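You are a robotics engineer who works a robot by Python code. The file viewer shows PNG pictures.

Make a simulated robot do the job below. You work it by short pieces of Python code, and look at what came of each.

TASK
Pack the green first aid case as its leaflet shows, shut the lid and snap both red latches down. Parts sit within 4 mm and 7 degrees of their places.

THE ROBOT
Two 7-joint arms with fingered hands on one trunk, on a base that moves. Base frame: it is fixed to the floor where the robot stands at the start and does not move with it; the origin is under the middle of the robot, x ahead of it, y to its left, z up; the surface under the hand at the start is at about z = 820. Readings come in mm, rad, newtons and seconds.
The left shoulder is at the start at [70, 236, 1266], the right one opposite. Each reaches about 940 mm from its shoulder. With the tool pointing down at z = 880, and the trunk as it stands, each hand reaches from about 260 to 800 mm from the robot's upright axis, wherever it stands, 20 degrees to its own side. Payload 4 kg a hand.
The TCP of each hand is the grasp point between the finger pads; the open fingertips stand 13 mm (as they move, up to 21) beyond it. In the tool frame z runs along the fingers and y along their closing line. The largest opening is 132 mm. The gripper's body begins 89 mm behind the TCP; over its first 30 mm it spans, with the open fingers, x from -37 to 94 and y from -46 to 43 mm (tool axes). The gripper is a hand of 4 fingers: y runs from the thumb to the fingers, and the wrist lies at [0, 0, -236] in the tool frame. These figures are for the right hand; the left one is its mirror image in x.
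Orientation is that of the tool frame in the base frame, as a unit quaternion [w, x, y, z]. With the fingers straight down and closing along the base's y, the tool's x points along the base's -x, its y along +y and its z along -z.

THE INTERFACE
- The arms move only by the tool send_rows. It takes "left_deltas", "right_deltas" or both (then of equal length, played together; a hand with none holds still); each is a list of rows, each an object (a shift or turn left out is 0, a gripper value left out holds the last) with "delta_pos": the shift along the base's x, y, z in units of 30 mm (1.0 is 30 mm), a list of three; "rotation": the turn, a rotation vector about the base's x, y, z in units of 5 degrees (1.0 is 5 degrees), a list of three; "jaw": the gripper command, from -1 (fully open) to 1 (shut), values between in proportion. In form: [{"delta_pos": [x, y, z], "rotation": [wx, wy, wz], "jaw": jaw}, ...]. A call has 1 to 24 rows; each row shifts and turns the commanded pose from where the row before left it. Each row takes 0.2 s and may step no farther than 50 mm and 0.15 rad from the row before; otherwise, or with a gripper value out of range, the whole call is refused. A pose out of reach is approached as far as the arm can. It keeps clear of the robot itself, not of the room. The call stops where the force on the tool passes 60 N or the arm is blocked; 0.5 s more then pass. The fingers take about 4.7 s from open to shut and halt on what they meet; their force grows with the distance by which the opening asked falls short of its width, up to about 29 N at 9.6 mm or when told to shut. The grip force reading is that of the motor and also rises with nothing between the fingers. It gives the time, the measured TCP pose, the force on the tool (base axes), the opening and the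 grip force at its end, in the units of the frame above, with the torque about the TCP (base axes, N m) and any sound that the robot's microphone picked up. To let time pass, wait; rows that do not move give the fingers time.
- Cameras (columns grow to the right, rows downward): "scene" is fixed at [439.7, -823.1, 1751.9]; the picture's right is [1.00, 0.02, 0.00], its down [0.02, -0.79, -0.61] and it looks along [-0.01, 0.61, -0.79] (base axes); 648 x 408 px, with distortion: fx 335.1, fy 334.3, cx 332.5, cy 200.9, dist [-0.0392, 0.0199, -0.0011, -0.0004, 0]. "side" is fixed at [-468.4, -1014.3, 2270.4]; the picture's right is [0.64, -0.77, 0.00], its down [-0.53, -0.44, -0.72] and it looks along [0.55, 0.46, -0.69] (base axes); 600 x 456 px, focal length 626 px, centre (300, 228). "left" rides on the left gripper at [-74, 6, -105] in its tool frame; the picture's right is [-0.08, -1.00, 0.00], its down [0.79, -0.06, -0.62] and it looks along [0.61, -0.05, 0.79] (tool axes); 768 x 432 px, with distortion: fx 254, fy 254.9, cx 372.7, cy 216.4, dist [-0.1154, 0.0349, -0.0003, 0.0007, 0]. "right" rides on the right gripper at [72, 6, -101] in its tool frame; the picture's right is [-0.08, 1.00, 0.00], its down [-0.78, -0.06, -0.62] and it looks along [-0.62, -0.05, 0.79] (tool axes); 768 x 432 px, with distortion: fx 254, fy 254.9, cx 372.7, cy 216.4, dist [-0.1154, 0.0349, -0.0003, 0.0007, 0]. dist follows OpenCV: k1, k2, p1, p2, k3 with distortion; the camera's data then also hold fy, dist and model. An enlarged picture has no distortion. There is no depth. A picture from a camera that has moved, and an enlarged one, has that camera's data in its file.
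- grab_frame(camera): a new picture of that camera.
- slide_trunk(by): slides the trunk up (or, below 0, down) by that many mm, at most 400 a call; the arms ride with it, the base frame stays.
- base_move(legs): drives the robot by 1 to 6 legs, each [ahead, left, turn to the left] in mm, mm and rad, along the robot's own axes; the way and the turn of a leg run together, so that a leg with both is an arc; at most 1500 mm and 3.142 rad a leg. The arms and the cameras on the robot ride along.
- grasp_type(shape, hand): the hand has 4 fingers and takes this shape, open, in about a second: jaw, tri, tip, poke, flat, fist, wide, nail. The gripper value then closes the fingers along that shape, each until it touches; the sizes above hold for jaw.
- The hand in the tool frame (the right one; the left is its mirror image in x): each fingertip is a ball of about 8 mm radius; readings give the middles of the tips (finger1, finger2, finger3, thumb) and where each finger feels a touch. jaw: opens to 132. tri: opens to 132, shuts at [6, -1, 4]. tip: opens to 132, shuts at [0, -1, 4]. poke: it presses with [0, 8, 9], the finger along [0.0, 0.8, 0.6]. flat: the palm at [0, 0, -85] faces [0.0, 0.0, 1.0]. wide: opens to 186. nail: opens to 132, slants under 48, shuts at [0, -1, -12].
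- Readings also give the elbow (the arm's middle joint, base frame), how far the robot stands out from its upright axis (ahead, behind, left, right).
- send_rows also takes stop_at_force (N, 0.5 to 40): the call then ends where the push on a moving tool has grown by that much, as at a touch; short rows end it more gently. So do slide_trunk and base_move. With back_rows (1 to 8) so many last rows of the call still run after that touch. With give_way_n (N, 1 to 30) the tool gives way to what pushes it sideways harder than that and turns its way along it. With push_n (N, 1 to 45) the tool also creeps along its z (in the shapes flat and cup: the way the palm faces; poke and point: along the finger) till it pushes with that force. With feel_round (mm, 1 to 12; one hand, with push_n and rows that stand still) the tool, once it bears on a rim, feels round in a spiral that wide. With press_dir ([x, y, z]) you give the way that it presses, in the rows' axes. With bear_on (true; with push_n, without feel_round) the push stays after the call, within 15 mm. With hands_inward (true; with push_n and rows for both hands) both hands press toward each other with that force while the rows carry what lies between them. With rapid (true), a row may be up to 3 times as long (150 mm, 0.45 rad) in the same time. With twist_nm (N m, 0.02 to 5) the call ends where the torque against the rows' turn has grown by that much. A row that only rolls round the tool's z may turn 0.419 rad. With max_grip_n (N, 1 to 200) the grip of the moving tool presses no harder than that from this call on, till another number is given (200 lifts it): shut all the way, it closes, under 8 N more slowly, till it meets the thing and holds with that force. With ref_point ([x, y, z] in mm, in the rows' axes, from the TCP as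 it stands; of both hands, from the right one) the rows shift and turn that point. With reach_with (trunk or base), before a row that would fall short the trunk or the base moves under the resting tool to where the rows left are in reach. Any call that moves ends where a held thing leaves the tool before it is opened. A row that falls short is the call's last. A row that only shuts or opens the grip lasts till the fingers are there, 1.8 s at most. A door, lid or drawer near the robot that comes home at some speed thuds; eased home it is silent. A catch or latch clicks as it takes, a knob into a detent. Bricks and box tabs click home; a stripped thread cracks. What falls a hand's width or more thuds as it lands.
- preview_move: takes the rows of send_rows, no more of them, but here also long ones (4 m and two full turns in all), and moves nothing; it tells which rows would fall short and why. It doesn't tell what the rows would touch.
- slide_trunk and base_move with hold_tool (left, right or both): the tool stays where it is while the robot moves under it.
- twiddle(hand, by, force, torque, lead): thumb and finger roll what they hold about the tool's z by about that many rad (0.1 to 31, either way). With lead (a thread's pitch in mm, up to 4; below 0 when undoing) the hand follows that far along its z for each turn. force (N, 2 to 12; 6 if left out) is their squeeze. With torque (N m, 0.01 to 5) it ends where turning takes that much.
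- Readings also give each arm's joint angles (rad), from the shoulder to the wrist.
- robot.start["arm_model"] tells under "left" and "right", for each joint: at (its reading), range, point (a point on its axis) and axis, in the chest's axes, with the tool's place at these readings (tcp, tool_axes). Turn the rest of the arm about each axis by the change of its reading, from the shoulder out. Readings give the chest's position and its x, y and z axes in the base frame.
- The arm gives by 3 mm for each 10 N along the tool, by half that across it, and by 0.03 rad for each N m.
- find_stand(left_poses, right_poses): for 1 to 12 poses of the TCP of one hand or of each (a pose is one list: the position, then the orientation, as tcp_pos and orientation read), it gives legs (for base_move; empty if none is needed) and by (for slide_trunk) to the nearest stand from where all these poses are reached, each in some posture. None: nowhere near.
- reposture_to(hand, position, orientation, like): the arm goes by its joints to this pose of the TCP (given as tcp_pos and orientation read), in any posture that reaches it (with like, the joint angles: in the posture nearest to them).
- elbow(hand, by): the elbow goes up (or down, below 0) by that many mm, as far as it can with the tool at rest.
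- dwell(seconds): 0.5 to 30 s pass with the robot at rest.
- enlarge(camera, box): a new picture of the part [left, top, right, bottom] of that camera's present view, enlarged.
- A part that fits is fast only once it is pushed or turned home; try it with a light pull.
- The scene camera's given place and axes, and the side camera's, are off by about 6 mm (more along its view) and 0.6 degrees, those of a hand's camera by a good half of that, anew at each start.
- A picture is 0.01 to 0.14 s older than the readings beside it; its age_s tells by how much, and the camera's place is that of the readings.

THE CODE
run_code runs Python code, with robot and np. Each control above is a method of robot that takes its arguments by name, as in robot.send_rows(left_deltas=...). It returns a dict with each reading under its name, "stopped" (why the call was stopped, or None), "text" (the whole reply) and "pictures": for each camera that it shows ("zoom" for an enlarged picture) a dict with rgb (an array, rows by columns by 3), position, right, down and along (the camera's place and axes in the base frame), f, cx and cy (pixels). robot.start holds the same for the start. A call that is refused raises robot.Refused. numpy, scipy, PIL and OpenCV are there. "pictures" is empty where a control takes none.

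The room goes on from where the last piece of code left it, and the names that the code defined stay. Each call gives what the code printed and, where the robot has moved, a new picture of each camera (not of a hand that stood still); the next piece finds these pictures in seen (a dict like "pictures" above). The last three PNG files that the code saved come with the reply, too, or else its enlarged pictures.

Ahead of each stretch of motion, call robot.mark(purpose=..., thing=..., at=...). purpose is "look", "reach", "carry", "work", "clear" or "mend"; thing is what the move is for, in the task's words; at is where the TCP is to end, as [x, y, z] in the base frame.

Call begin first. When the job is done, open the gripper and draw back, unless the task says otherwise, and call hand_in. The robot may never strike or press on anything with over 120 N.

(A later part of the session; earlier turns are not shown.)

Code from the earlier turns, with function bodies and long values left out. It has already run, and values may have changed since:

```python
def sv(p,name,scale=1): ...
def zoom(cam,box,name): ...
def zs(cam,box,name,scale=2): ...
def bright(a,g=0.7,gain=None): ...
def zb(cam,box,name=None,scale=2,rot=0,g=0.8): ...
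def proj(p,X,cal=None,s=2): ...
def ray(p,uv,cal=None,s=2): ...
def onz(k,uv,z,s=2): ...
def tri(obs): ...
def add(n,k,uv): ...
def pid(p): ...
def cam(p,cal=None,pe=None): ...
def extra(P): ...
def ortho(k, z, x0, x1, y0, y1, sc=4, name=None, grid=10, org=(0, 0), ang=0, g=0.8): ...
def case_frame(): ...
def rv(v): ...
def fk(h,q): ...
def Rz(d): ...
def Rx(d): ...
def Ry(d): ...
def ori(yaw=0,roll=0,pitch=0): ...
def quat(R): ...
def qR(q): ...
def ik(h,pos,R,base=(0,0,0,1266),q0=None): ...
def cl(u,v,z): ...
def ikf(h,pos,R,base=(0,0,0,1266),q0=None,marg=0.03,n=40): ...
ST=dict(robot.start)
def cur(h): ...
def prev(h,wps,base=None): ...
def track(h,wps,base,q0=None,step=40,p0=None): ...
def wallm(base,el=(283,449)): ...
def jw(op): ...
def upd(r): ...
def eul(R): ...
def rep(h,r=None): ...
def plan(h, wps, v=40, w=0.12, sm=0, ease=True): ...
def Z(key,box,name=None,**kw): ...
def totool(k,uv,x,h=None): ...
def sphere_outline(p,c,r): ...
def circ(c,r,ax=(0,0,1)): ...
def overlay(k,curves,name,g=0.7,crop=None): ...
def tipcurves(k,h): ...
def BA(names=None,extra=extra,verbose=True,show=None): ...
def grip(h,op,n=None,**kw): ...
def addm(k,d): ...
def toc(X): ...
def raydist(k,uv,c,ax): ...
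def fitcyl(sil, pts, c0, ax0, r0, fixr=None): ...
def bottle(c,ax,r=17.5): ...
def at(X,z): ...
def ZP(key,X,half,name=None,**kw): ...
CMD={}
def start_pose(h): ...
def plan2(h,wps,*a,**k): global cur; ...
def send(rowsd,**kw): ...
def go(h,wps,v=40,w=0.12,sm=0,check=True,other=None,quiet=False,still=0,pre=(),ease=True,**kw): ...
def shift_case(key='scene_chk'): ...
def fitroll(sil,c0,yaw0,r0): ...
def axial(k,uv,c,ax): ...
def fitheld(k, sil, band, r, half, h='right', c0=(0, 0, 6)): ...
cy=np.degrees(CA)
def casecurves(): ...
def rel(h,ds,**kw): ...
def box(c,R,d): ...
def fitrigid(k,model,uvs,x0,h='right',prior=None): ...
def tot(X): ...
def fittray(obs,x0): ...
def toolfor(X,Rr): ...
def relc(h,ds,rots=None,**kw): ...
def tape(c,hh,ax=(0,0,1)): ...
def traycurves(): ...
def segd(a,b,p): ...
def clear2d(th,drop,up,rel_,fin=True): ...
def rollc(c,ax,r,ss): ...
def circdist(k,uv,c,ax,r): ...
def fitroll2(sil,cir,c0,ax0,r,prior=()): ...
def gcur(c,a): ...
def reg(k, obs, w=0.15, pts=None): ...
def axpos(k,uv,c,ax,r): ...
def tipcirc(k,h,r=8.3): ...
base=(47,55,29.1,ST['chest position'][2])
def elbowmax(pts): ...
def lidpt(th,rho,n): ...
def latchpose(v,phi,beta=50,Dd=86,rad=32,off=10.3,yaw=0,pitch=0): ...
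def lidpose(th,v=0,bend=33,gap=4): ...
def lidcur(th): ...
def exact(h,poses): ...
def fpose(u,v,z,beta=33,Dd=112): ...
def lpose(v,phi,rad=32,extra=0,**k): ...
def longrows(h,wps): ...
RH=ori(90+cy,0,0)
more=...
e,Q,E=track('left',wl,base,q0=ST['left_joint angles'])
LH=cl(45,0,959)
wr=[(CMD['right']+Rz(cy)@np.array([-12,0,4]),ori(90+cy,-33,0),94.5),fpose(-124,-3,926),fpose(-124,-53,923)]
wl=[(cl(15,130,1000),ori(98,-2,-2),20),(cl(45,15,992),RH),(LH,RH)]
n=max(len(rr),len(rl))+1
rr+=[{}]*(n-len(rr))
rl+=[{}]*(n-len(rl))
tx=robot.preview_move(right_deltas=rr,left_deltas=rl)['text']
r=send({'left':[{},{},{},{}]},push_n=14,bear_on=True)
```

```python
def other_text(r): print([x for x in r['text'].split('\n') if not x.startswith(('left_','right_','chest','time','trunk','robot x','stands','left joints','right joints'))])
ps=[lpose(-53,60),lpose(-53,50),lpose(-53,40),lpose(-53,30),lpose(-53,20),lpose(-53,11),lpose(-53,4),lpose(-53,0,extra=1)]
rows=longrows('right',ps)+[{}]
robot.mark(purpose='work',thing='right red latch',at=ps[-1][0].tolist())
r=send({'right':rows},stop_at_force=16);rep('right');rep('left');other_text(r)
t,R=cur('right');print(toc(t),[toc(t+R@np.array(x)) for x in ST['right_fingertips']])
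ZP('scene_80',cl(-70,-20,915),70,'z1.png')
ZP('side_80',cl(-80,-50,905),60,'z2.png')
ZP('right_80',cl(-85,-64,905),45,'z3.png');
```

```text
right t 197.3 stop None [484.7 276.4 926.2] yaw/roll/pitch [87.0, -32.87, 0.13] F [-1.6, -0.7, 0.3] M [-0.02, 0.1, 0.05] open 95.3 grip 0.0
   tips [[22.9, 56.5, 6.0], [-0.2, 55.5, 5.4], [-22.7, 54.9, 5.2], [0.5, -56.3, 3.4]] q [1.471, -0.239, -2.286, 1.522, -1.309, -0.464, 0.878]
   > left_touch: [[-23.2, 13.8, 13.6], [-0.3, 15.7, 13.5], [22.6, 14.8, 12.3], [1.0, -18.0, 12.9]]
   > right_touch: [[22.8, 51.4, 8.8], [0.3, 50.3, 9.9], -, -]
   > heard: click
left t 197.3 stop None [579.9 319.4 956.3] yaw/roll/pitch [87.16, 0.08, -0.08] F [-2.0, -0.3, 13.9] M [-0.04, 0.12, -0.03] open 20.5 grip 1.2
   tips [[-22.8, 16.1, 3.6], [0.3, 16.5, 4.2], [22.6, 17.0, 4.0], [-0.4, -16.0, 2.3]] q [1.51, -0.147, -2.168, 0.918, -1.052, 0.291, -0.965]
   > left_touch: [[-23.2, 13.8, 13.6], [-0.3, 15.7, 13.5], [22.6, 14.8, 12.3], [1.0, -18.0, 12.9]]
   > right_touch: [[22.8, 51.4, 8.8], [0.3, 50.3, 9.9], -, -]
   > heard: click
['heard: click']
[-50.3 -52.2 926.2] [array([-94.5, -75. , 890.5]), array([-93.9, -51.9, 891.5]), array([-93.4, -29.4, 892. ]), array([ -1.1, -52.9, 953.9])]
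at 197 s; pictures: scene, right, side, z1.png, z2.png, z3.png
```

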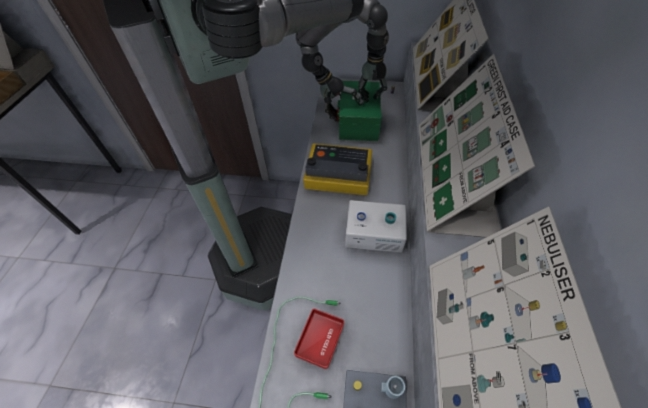

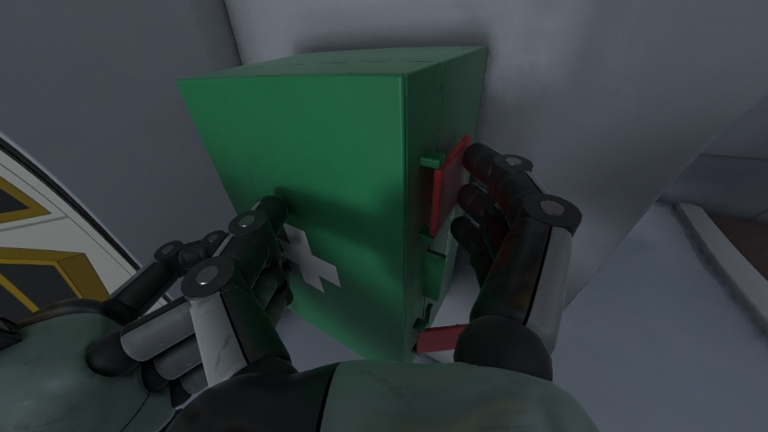

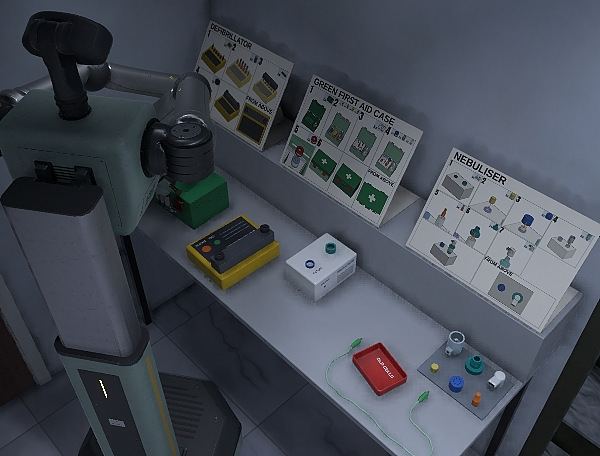

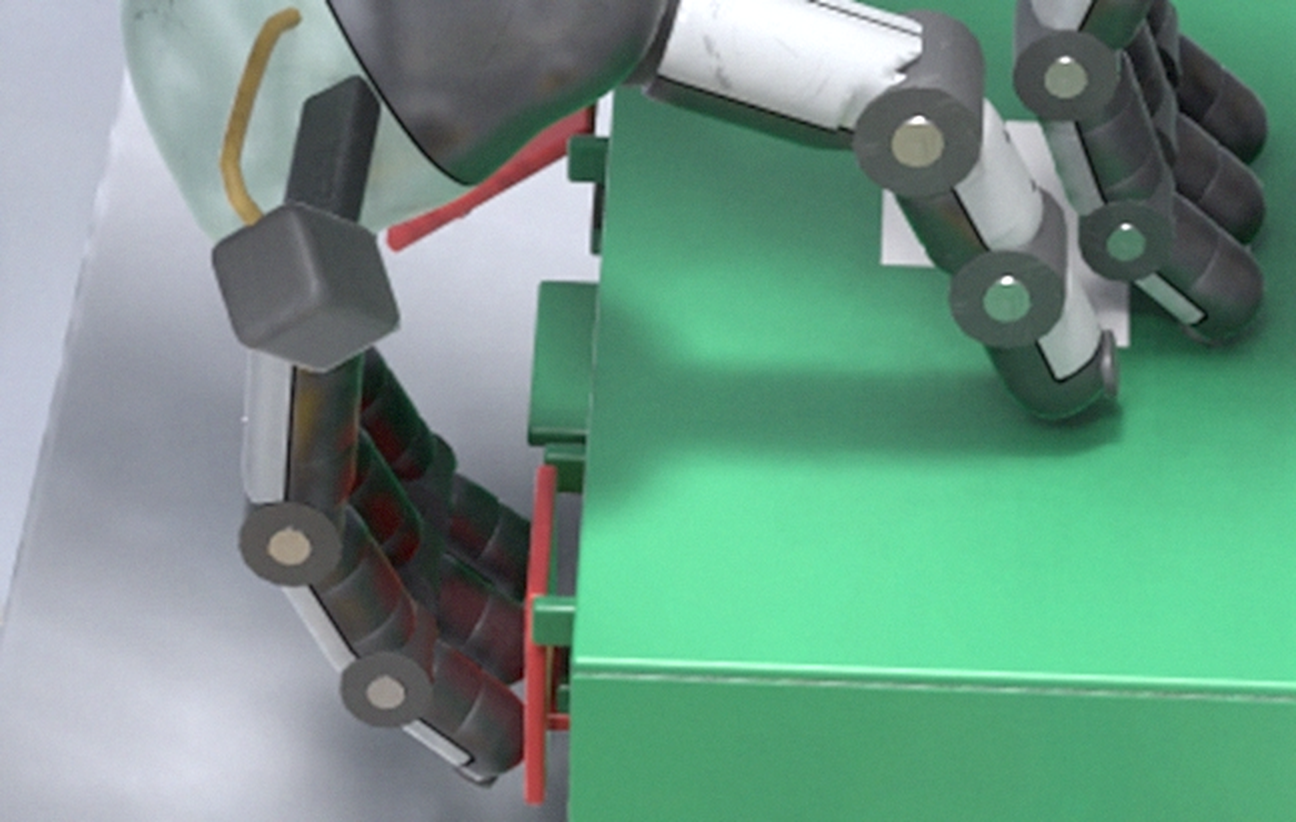

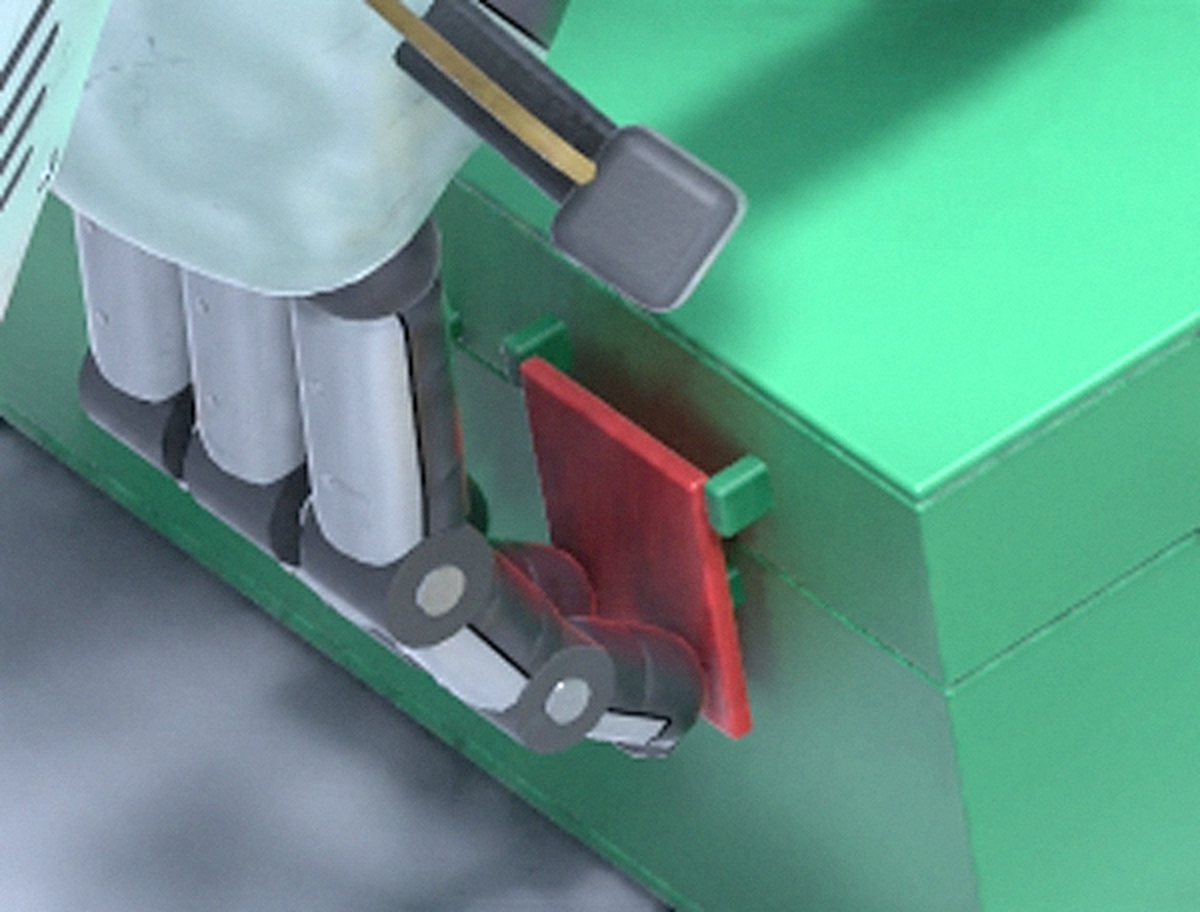

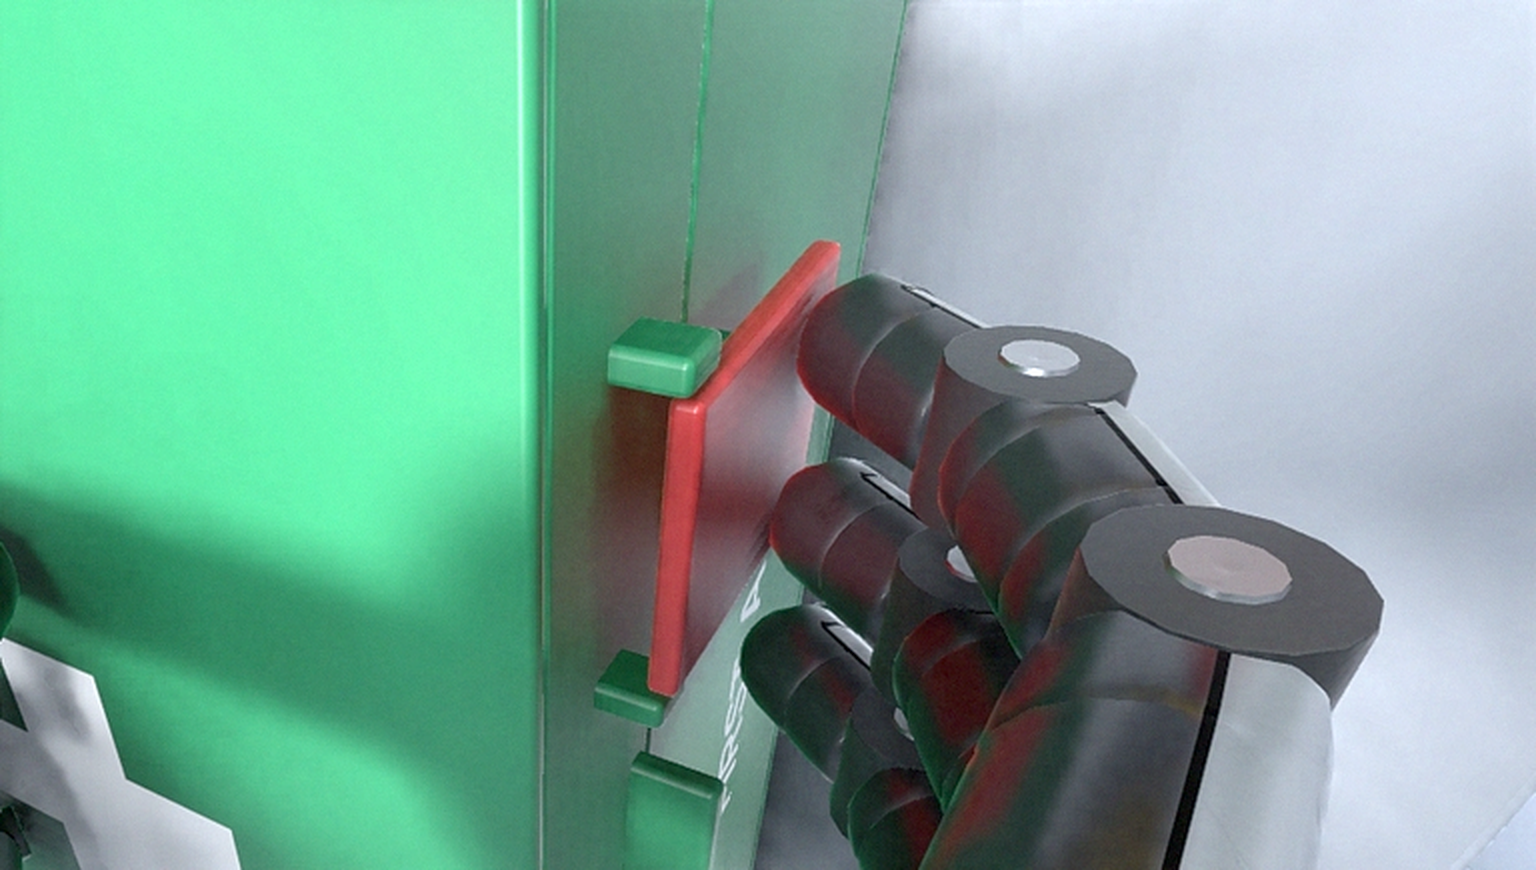

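```python
wr=[fpose(-116,-52,906)[:2],fpose(-129,-28,922)[:2],fpose(-129,25,925)[:2],fpose(-124,53,922)[:2]]
robot.mark(purpose='reach',thing='left red latch',at=wr[-1][0].tolist())
r=go('right',wr,v=18,sm=5);rep('left')
if r: other_text(r)
t,R=cur('right');print(toc(t),[toc(t+R@np.array(x)) for x in ST['right_fingertips']],ST['right_elbow'],ST['left_elbow'])
ZP('scene_81',cl(-70,0,915),80,'z1.png')
ZP('right_81',cl(-70,50,915),80,'z3.png');
```

```text
9 rows; target [459.5 383.  956. ] cmd [459.2 382.9 955.7]
right t 199.4 stop None [458.7 383.6 957.3] yaw/roll/pitch [87.58, -32.96, 0.38] F [0.1, 0.3, 0.6] M [0.02, -0.03, 0.03] open 93.7 grip 0.1
   tips [[23.1, 55.4, 5.1], [0.3, 55.2, 4.8], [-22.7, 54.9, 5.2], [0.5, -56.3, 3.4]] q [1.353, -0.408, -2.054, 1.087, -1.449, -0.492, 0.606]
   > left_touch: [[-23.3, 14.4, 12.7], [-0.1, 15.0, 13.6], [23.9, 13.4, 13.0], [-0.2, -19.1, 12.7]]
left t 199.4 stop None [580.  319.4 956.3] yaw/roll/pitch [87.16, 0.16, 0.0] F [-3.1, -0.8, 13.7] M [-0.05, 0.16, -0.04] open 20.5 grip 0.8
   tips [[-22.8, 16.1, 3.6], [1.3, 16.5, 3.9], [22.6, 17.0, 4.0], [-0.4, -16.0, 2.3]] q [1.51, -0.147, -2.168, 0.92, -1.052, 0.29, -0.965]
   > left_touch: [[-23.3, 14.4, 12.7], [-0.1, 15.0, 13.6], [23.9, 13.4, 13.0], [-0.2, -19.1, 12.7]]
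[]
[-81.5  53.6 957.3] [array([-125.1,   30.1,  923. ]), array([-125.2,   52.9,  923.2]), array([-124.8,   75.9,  922.9]), array([-32.4,  53.4, 985.1])] [408.2, 169.6, 1350.6] [328.6, 391.9, 1391.8]
at 199 s; pictures: scene, right, side, z1.png, z3.png
```

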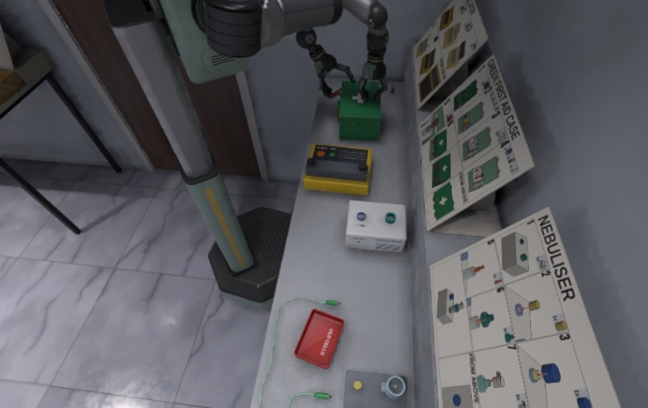

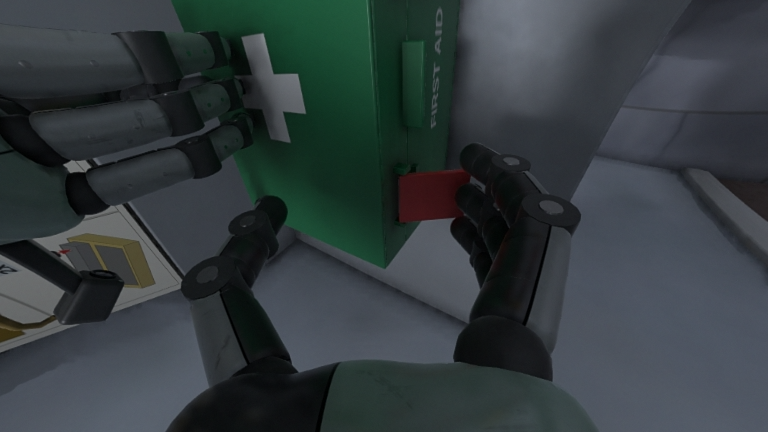

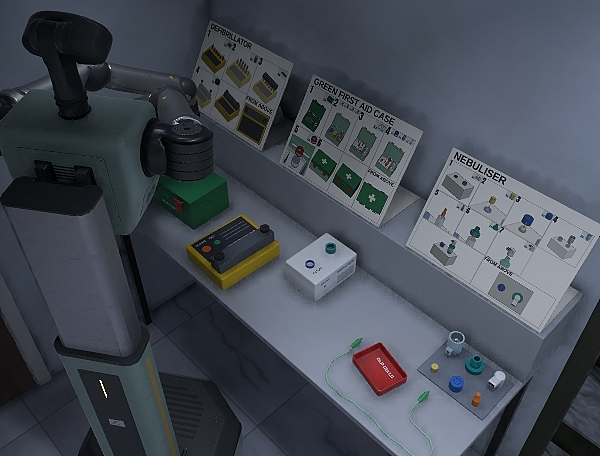

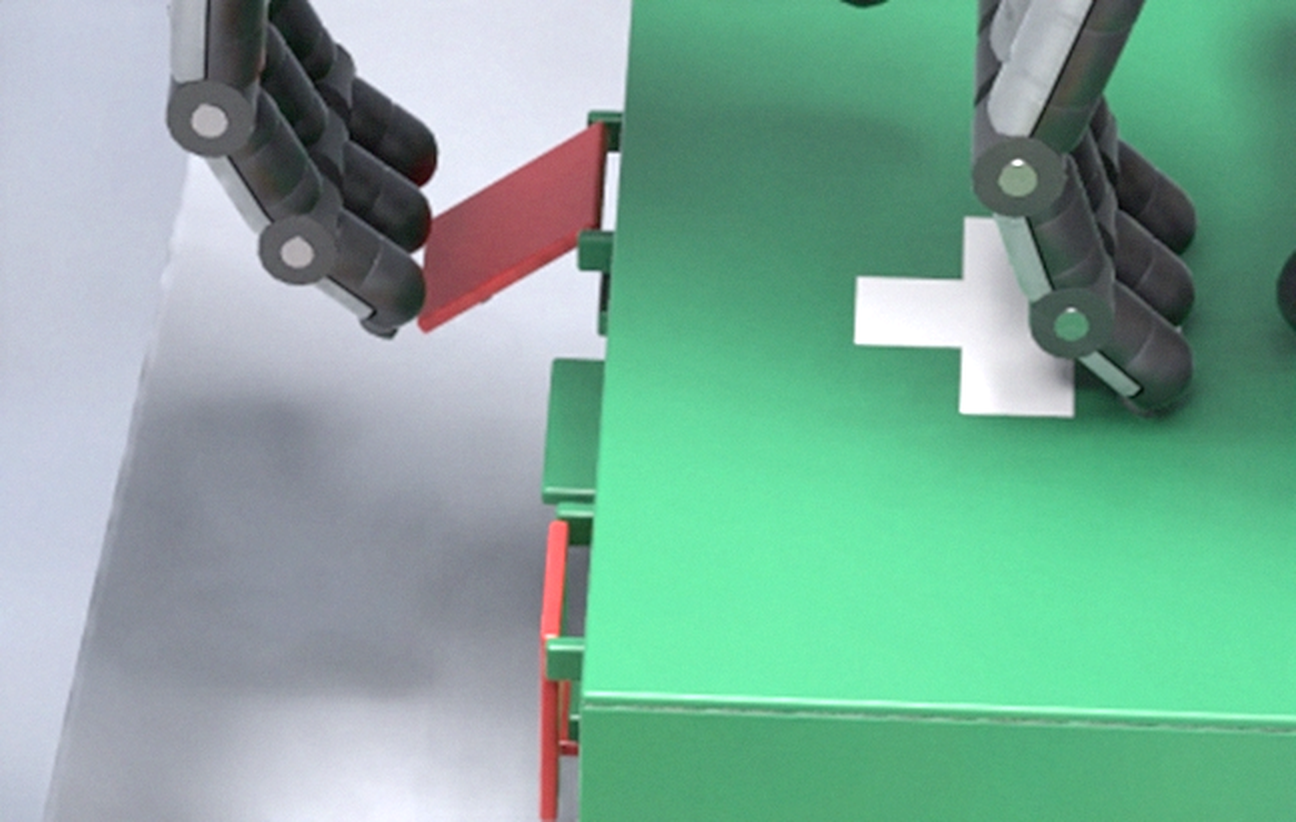

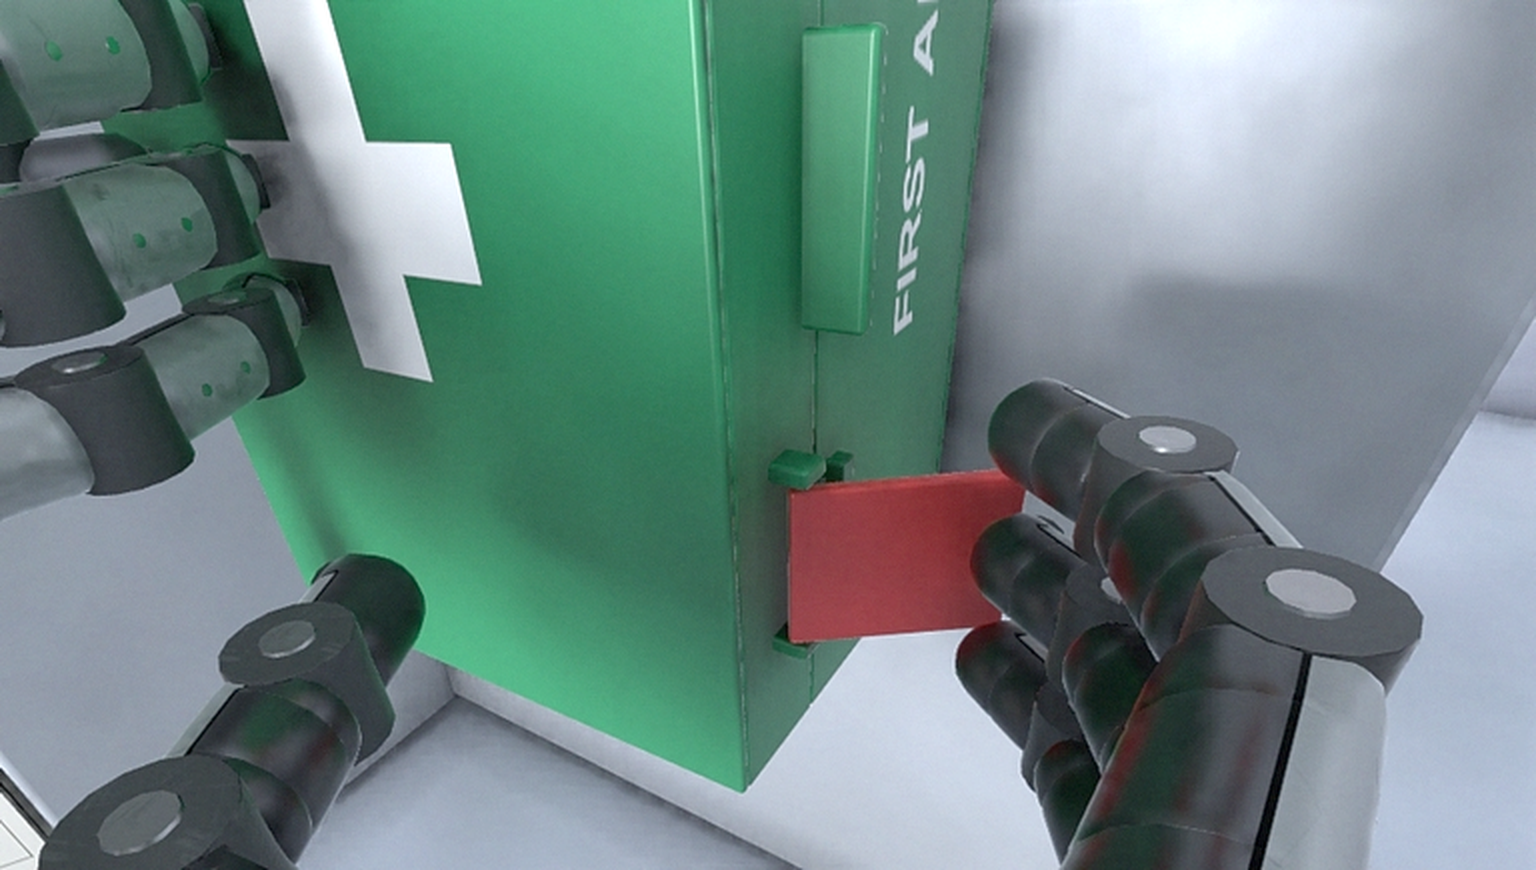

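```python
ps=[lpose(53,60),lpose(53,50),lpose(53,40),lpose(53,30),lpose(53,20),lpose(53,11),lpose(53,4,extra=0.5),lpose(53,0,extra=2)]
rows=longrows('right',ps)+[{}]
tx=robot.preview_move(right_deltas=rows)['text'];print(tx[:30])
if 'every row' in tx:
    robot.mark(purpose='work',thing='left red latch',at=ps[-1][0].tolist())
    r=send({'right':rows},stop_at_force=16);rep('right');rep('left');other_text(r)
t,R=cur('right');print(toc(t),[toc(t+R@np.array(x)) for x in ST['right_fingertips']])
ZP('scene_82',cl(-80,0,905),70,'z1.png')
ZP('right_82',cl(-85,64,905),45,'z3.png');
```

```text
every row is in reach
right fi
right t 202.0 stop None [490.1 381.3 926.7] yaw/roll/pitch [86.67, -32.94, -0.39] F [-2.3, -0.1, 1.4] M [-0.04, 0.12, 0.0] open 94.7 grip 0.2
   tips [[23.1, 55.4, 5.1], [-0.6, 56.4, 4.7], [-22.6, 56.5, 4.9], [0.5, -56.3, 3.4]] q [1.307, -0.38, -2.11, 0.993, -1.328, -0.497, 0.499]
   > left_touch: [[-23.2, 13.8, 13.4], [0.5, 15.2, 11.9], [22.9, 14.5, 13.4], [0.2, -17.6, 13.1]]
   > right_touch: [-, [0.7, 51.3, 8.0], [-22.6, 51.6, 9.1], -]
   > heard: click
left t 202.0 stop None [580.  319.4 956.3] yaw/roll/pitch [87.16, 0.16, 0.0] F [-1.4, -0.9, 13.9] M [-0.09, 0.13, 0.0] open 20.4 grip 0.7
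   tips [[-22.8, 16.1, 3.6], [1.3, 16.5, 3.9], [22.6, 17.0, 4.0], [-0.4, -16.0, 2.3]] q [1.51, -0.147, -2.168, 0.918, -1.051, 0.29, -0.965]
   > left_touch: [[-23.2, 13.8, 13.4], [0.5, 15.2, 11.9], [22.9, 14.5, 13.4], [0.2, -17.6, 13.1]]
   > right_touch: [-, [0.7, 51.3, 8.0], [-22.6, 51.6, 9.1], -]
   > heard: click
['heard: click']
[-50.   52.8 926.7] [array([-93.9,  30.2, 892.2]), array([-94.8,  53.9, 892.1]), array([-94.7,  75.9, 892. ]), array([ -0.9,  51.9, 954.5])]
at 202 s; pictures: scene, right, side, z1.png, z3.png
```

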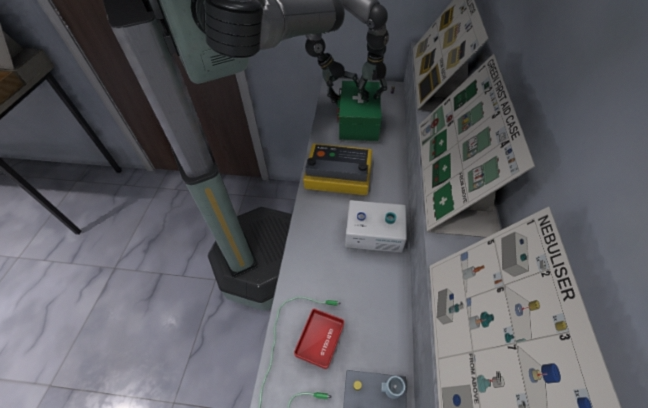

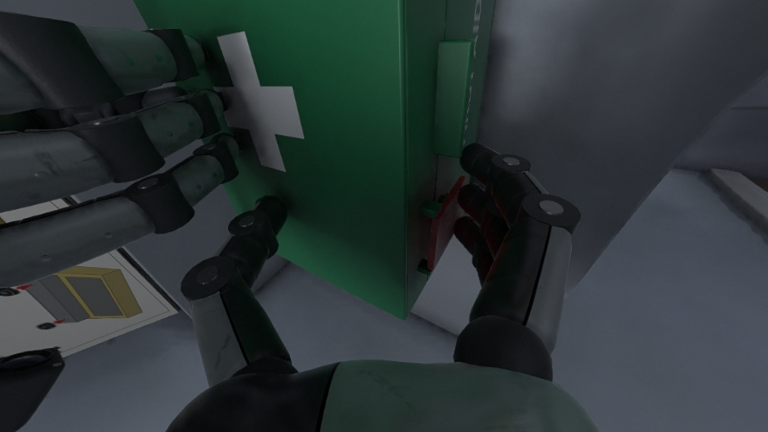

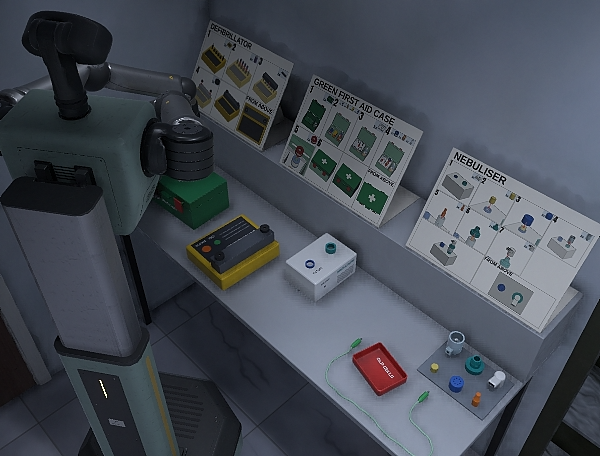

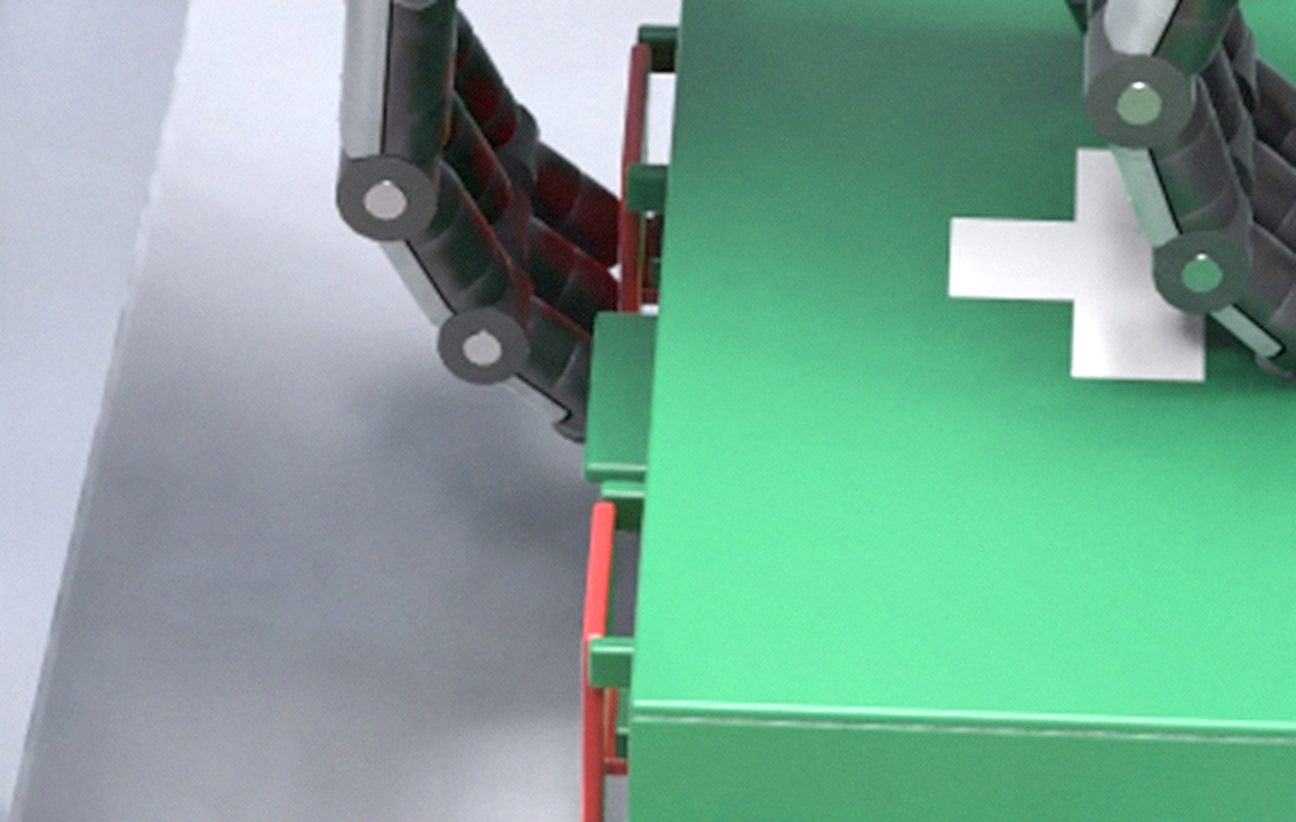

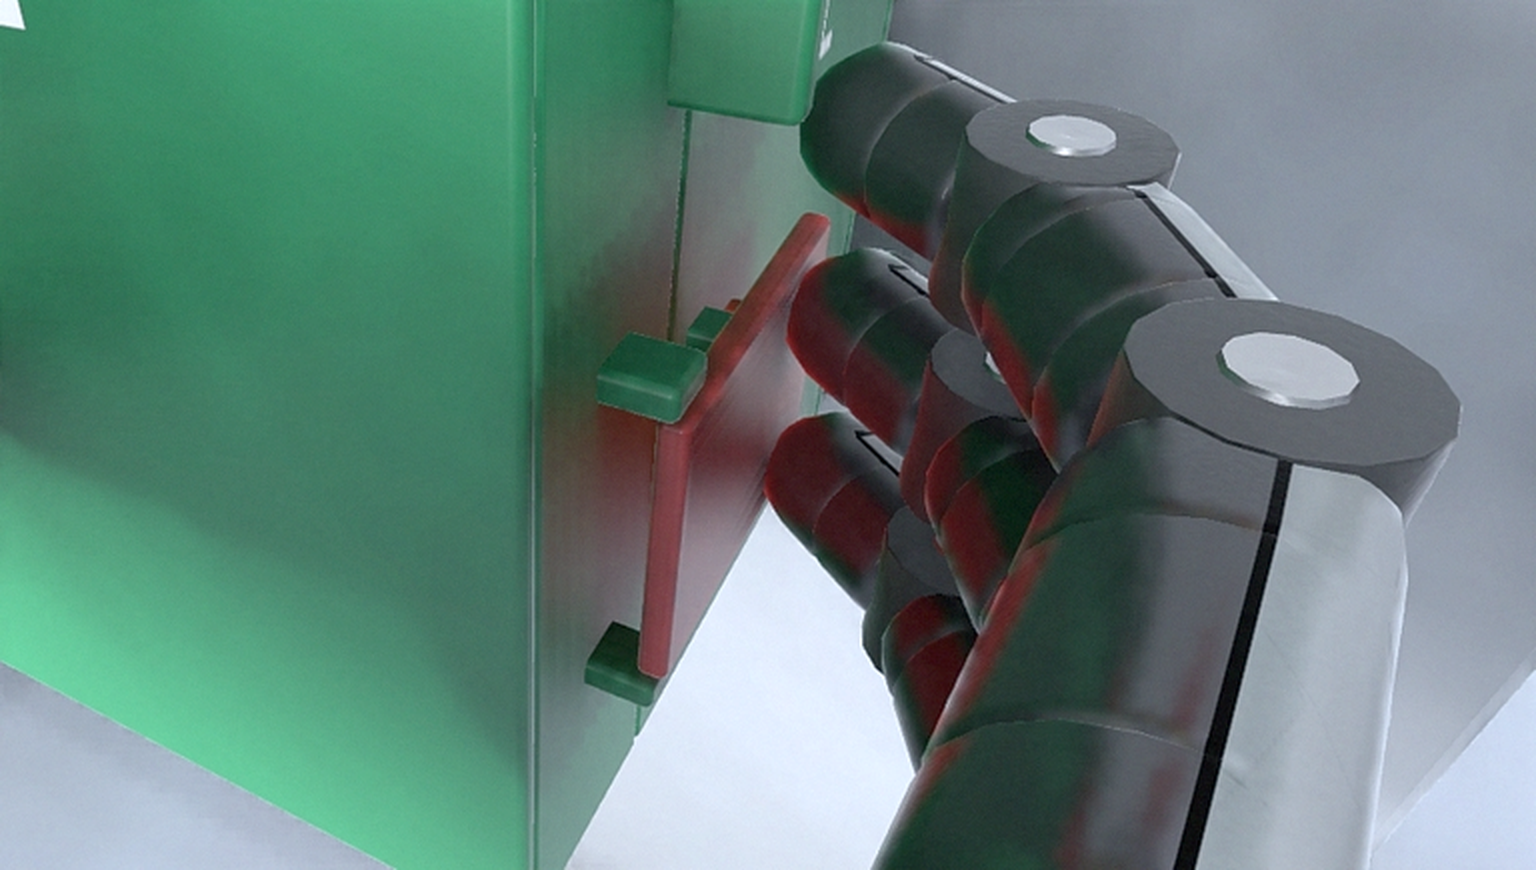

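```python
tl,Rl=cur('left')
wr=[fpose(-122,52,908)[:2],(cl(-105,25,975),ori(86,-28,0),132),(cl(-150,-110,1060),ori(80,-12,0))]
wl=[(tl+[0,0,25],None),(tl+[0,3,70],None,132),(cl(10,130,1080),ori(95,-2,-2))]
rr=plan2('right',wr,24,0.12,6,True);rl=[{}]+plan2('left',wl,20,0.12,8,True)
n=max(len(rr),len(rl));print(len(rr),len(rl));n=max(n,21);rr+=[{}]*(n-len(rr));rl+=[{}]*(n-len(rl))
tx=robot.preview_move(right_deltas=rr,left_deltas=rl)['text'];print(tx)
e,Q,E=track('left',[(w[0],Rl if w[1] is None else w[1]) for w in wl],base,q0=ST['left_joint angles']);print(E[-1][3],elbowmax(E[-1]))
if 'every row' in tx and elbowmax(E[-1])[0]>10:
    robot.mark(purpose='clear',thing='green first aid case',at=wr[-1][0].tolist())
    r=send({'right':rr,'left':rl});rep('right');rep('left');other_text(r)
    ZP('scene_83',cl(-20,0,900),110,'z1.png')
    ZP('side_83',cl(-40,0,900),110,'z2.png')
    ZP('right_83',cl(-80,0,900),100,'z3.png')
```

```text
12 13
every row is in reach
left fingertips at the last pose, as now bent (base frame): [[536.0, 479.0, 1070.0], [537.0, 456.0, 1069.0], [539.0, 433.0, 1068.0], [570.0, 458.0, 1072.0]]
right fingertips at the last pose, as now bent (base frame): [[328.0, 210.0, 1044.0], [330.0, 233.0, 1044.0], [333.0, 255.0, 1044.0], [439.0, 214.0, 1070.0]]
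[ 275.1  494.5 1480.8] (np.float64(78.27851361785781), np.float64(113.01597991199037))
right t 206.9 stop None [ 383.5  224.4 1062.4] yaw/roll/pitch [80.21, -12.56, 0.07] F [-1.0, 0.0, -1.1] M [-0.03, 0.0, 0.0] open 132.0 grip 0.0
   tips [[22.3, 74.1, 5.0], [-0.6, 74.3, 5.2], [-22.7, 73.8, 4.3], [-0.5, -76.5, 4.0]] q [1.847, -0.03, -2.023, 2.107, -1.244, -0.07, 1.189]
   > left_mean force: [0.1, 0.02, -0.07]
   > right_mean force: [0.05, -0.07, 0.2]
left t 206.9 stop None [ 553.3  456.7 1073.1] yaw/roll/pitch [94.58, -2.19, -2.02] F [0.3, 0.2, 0.4] M [0.0, 0.02, -0.02] open 131.0 grip 0.1
   tips [[-22.7, 74.8, 4.7], [0.1, 74.3, 4.7], [23.6, 74.9, 4.4], [-0.6, -75.6, 2.9]] q [1.758, 0.216, -2.087, 1.248, -1.159, 0.265, -0.942]
   > left_mean force: [0.1, 0.02, -0.07]
   > right_mean force: [0.05, -0.07, 0.2]
[]
at 207 s; pictures: scene, right, left, side, z1.png, z2.png, z3.png
```

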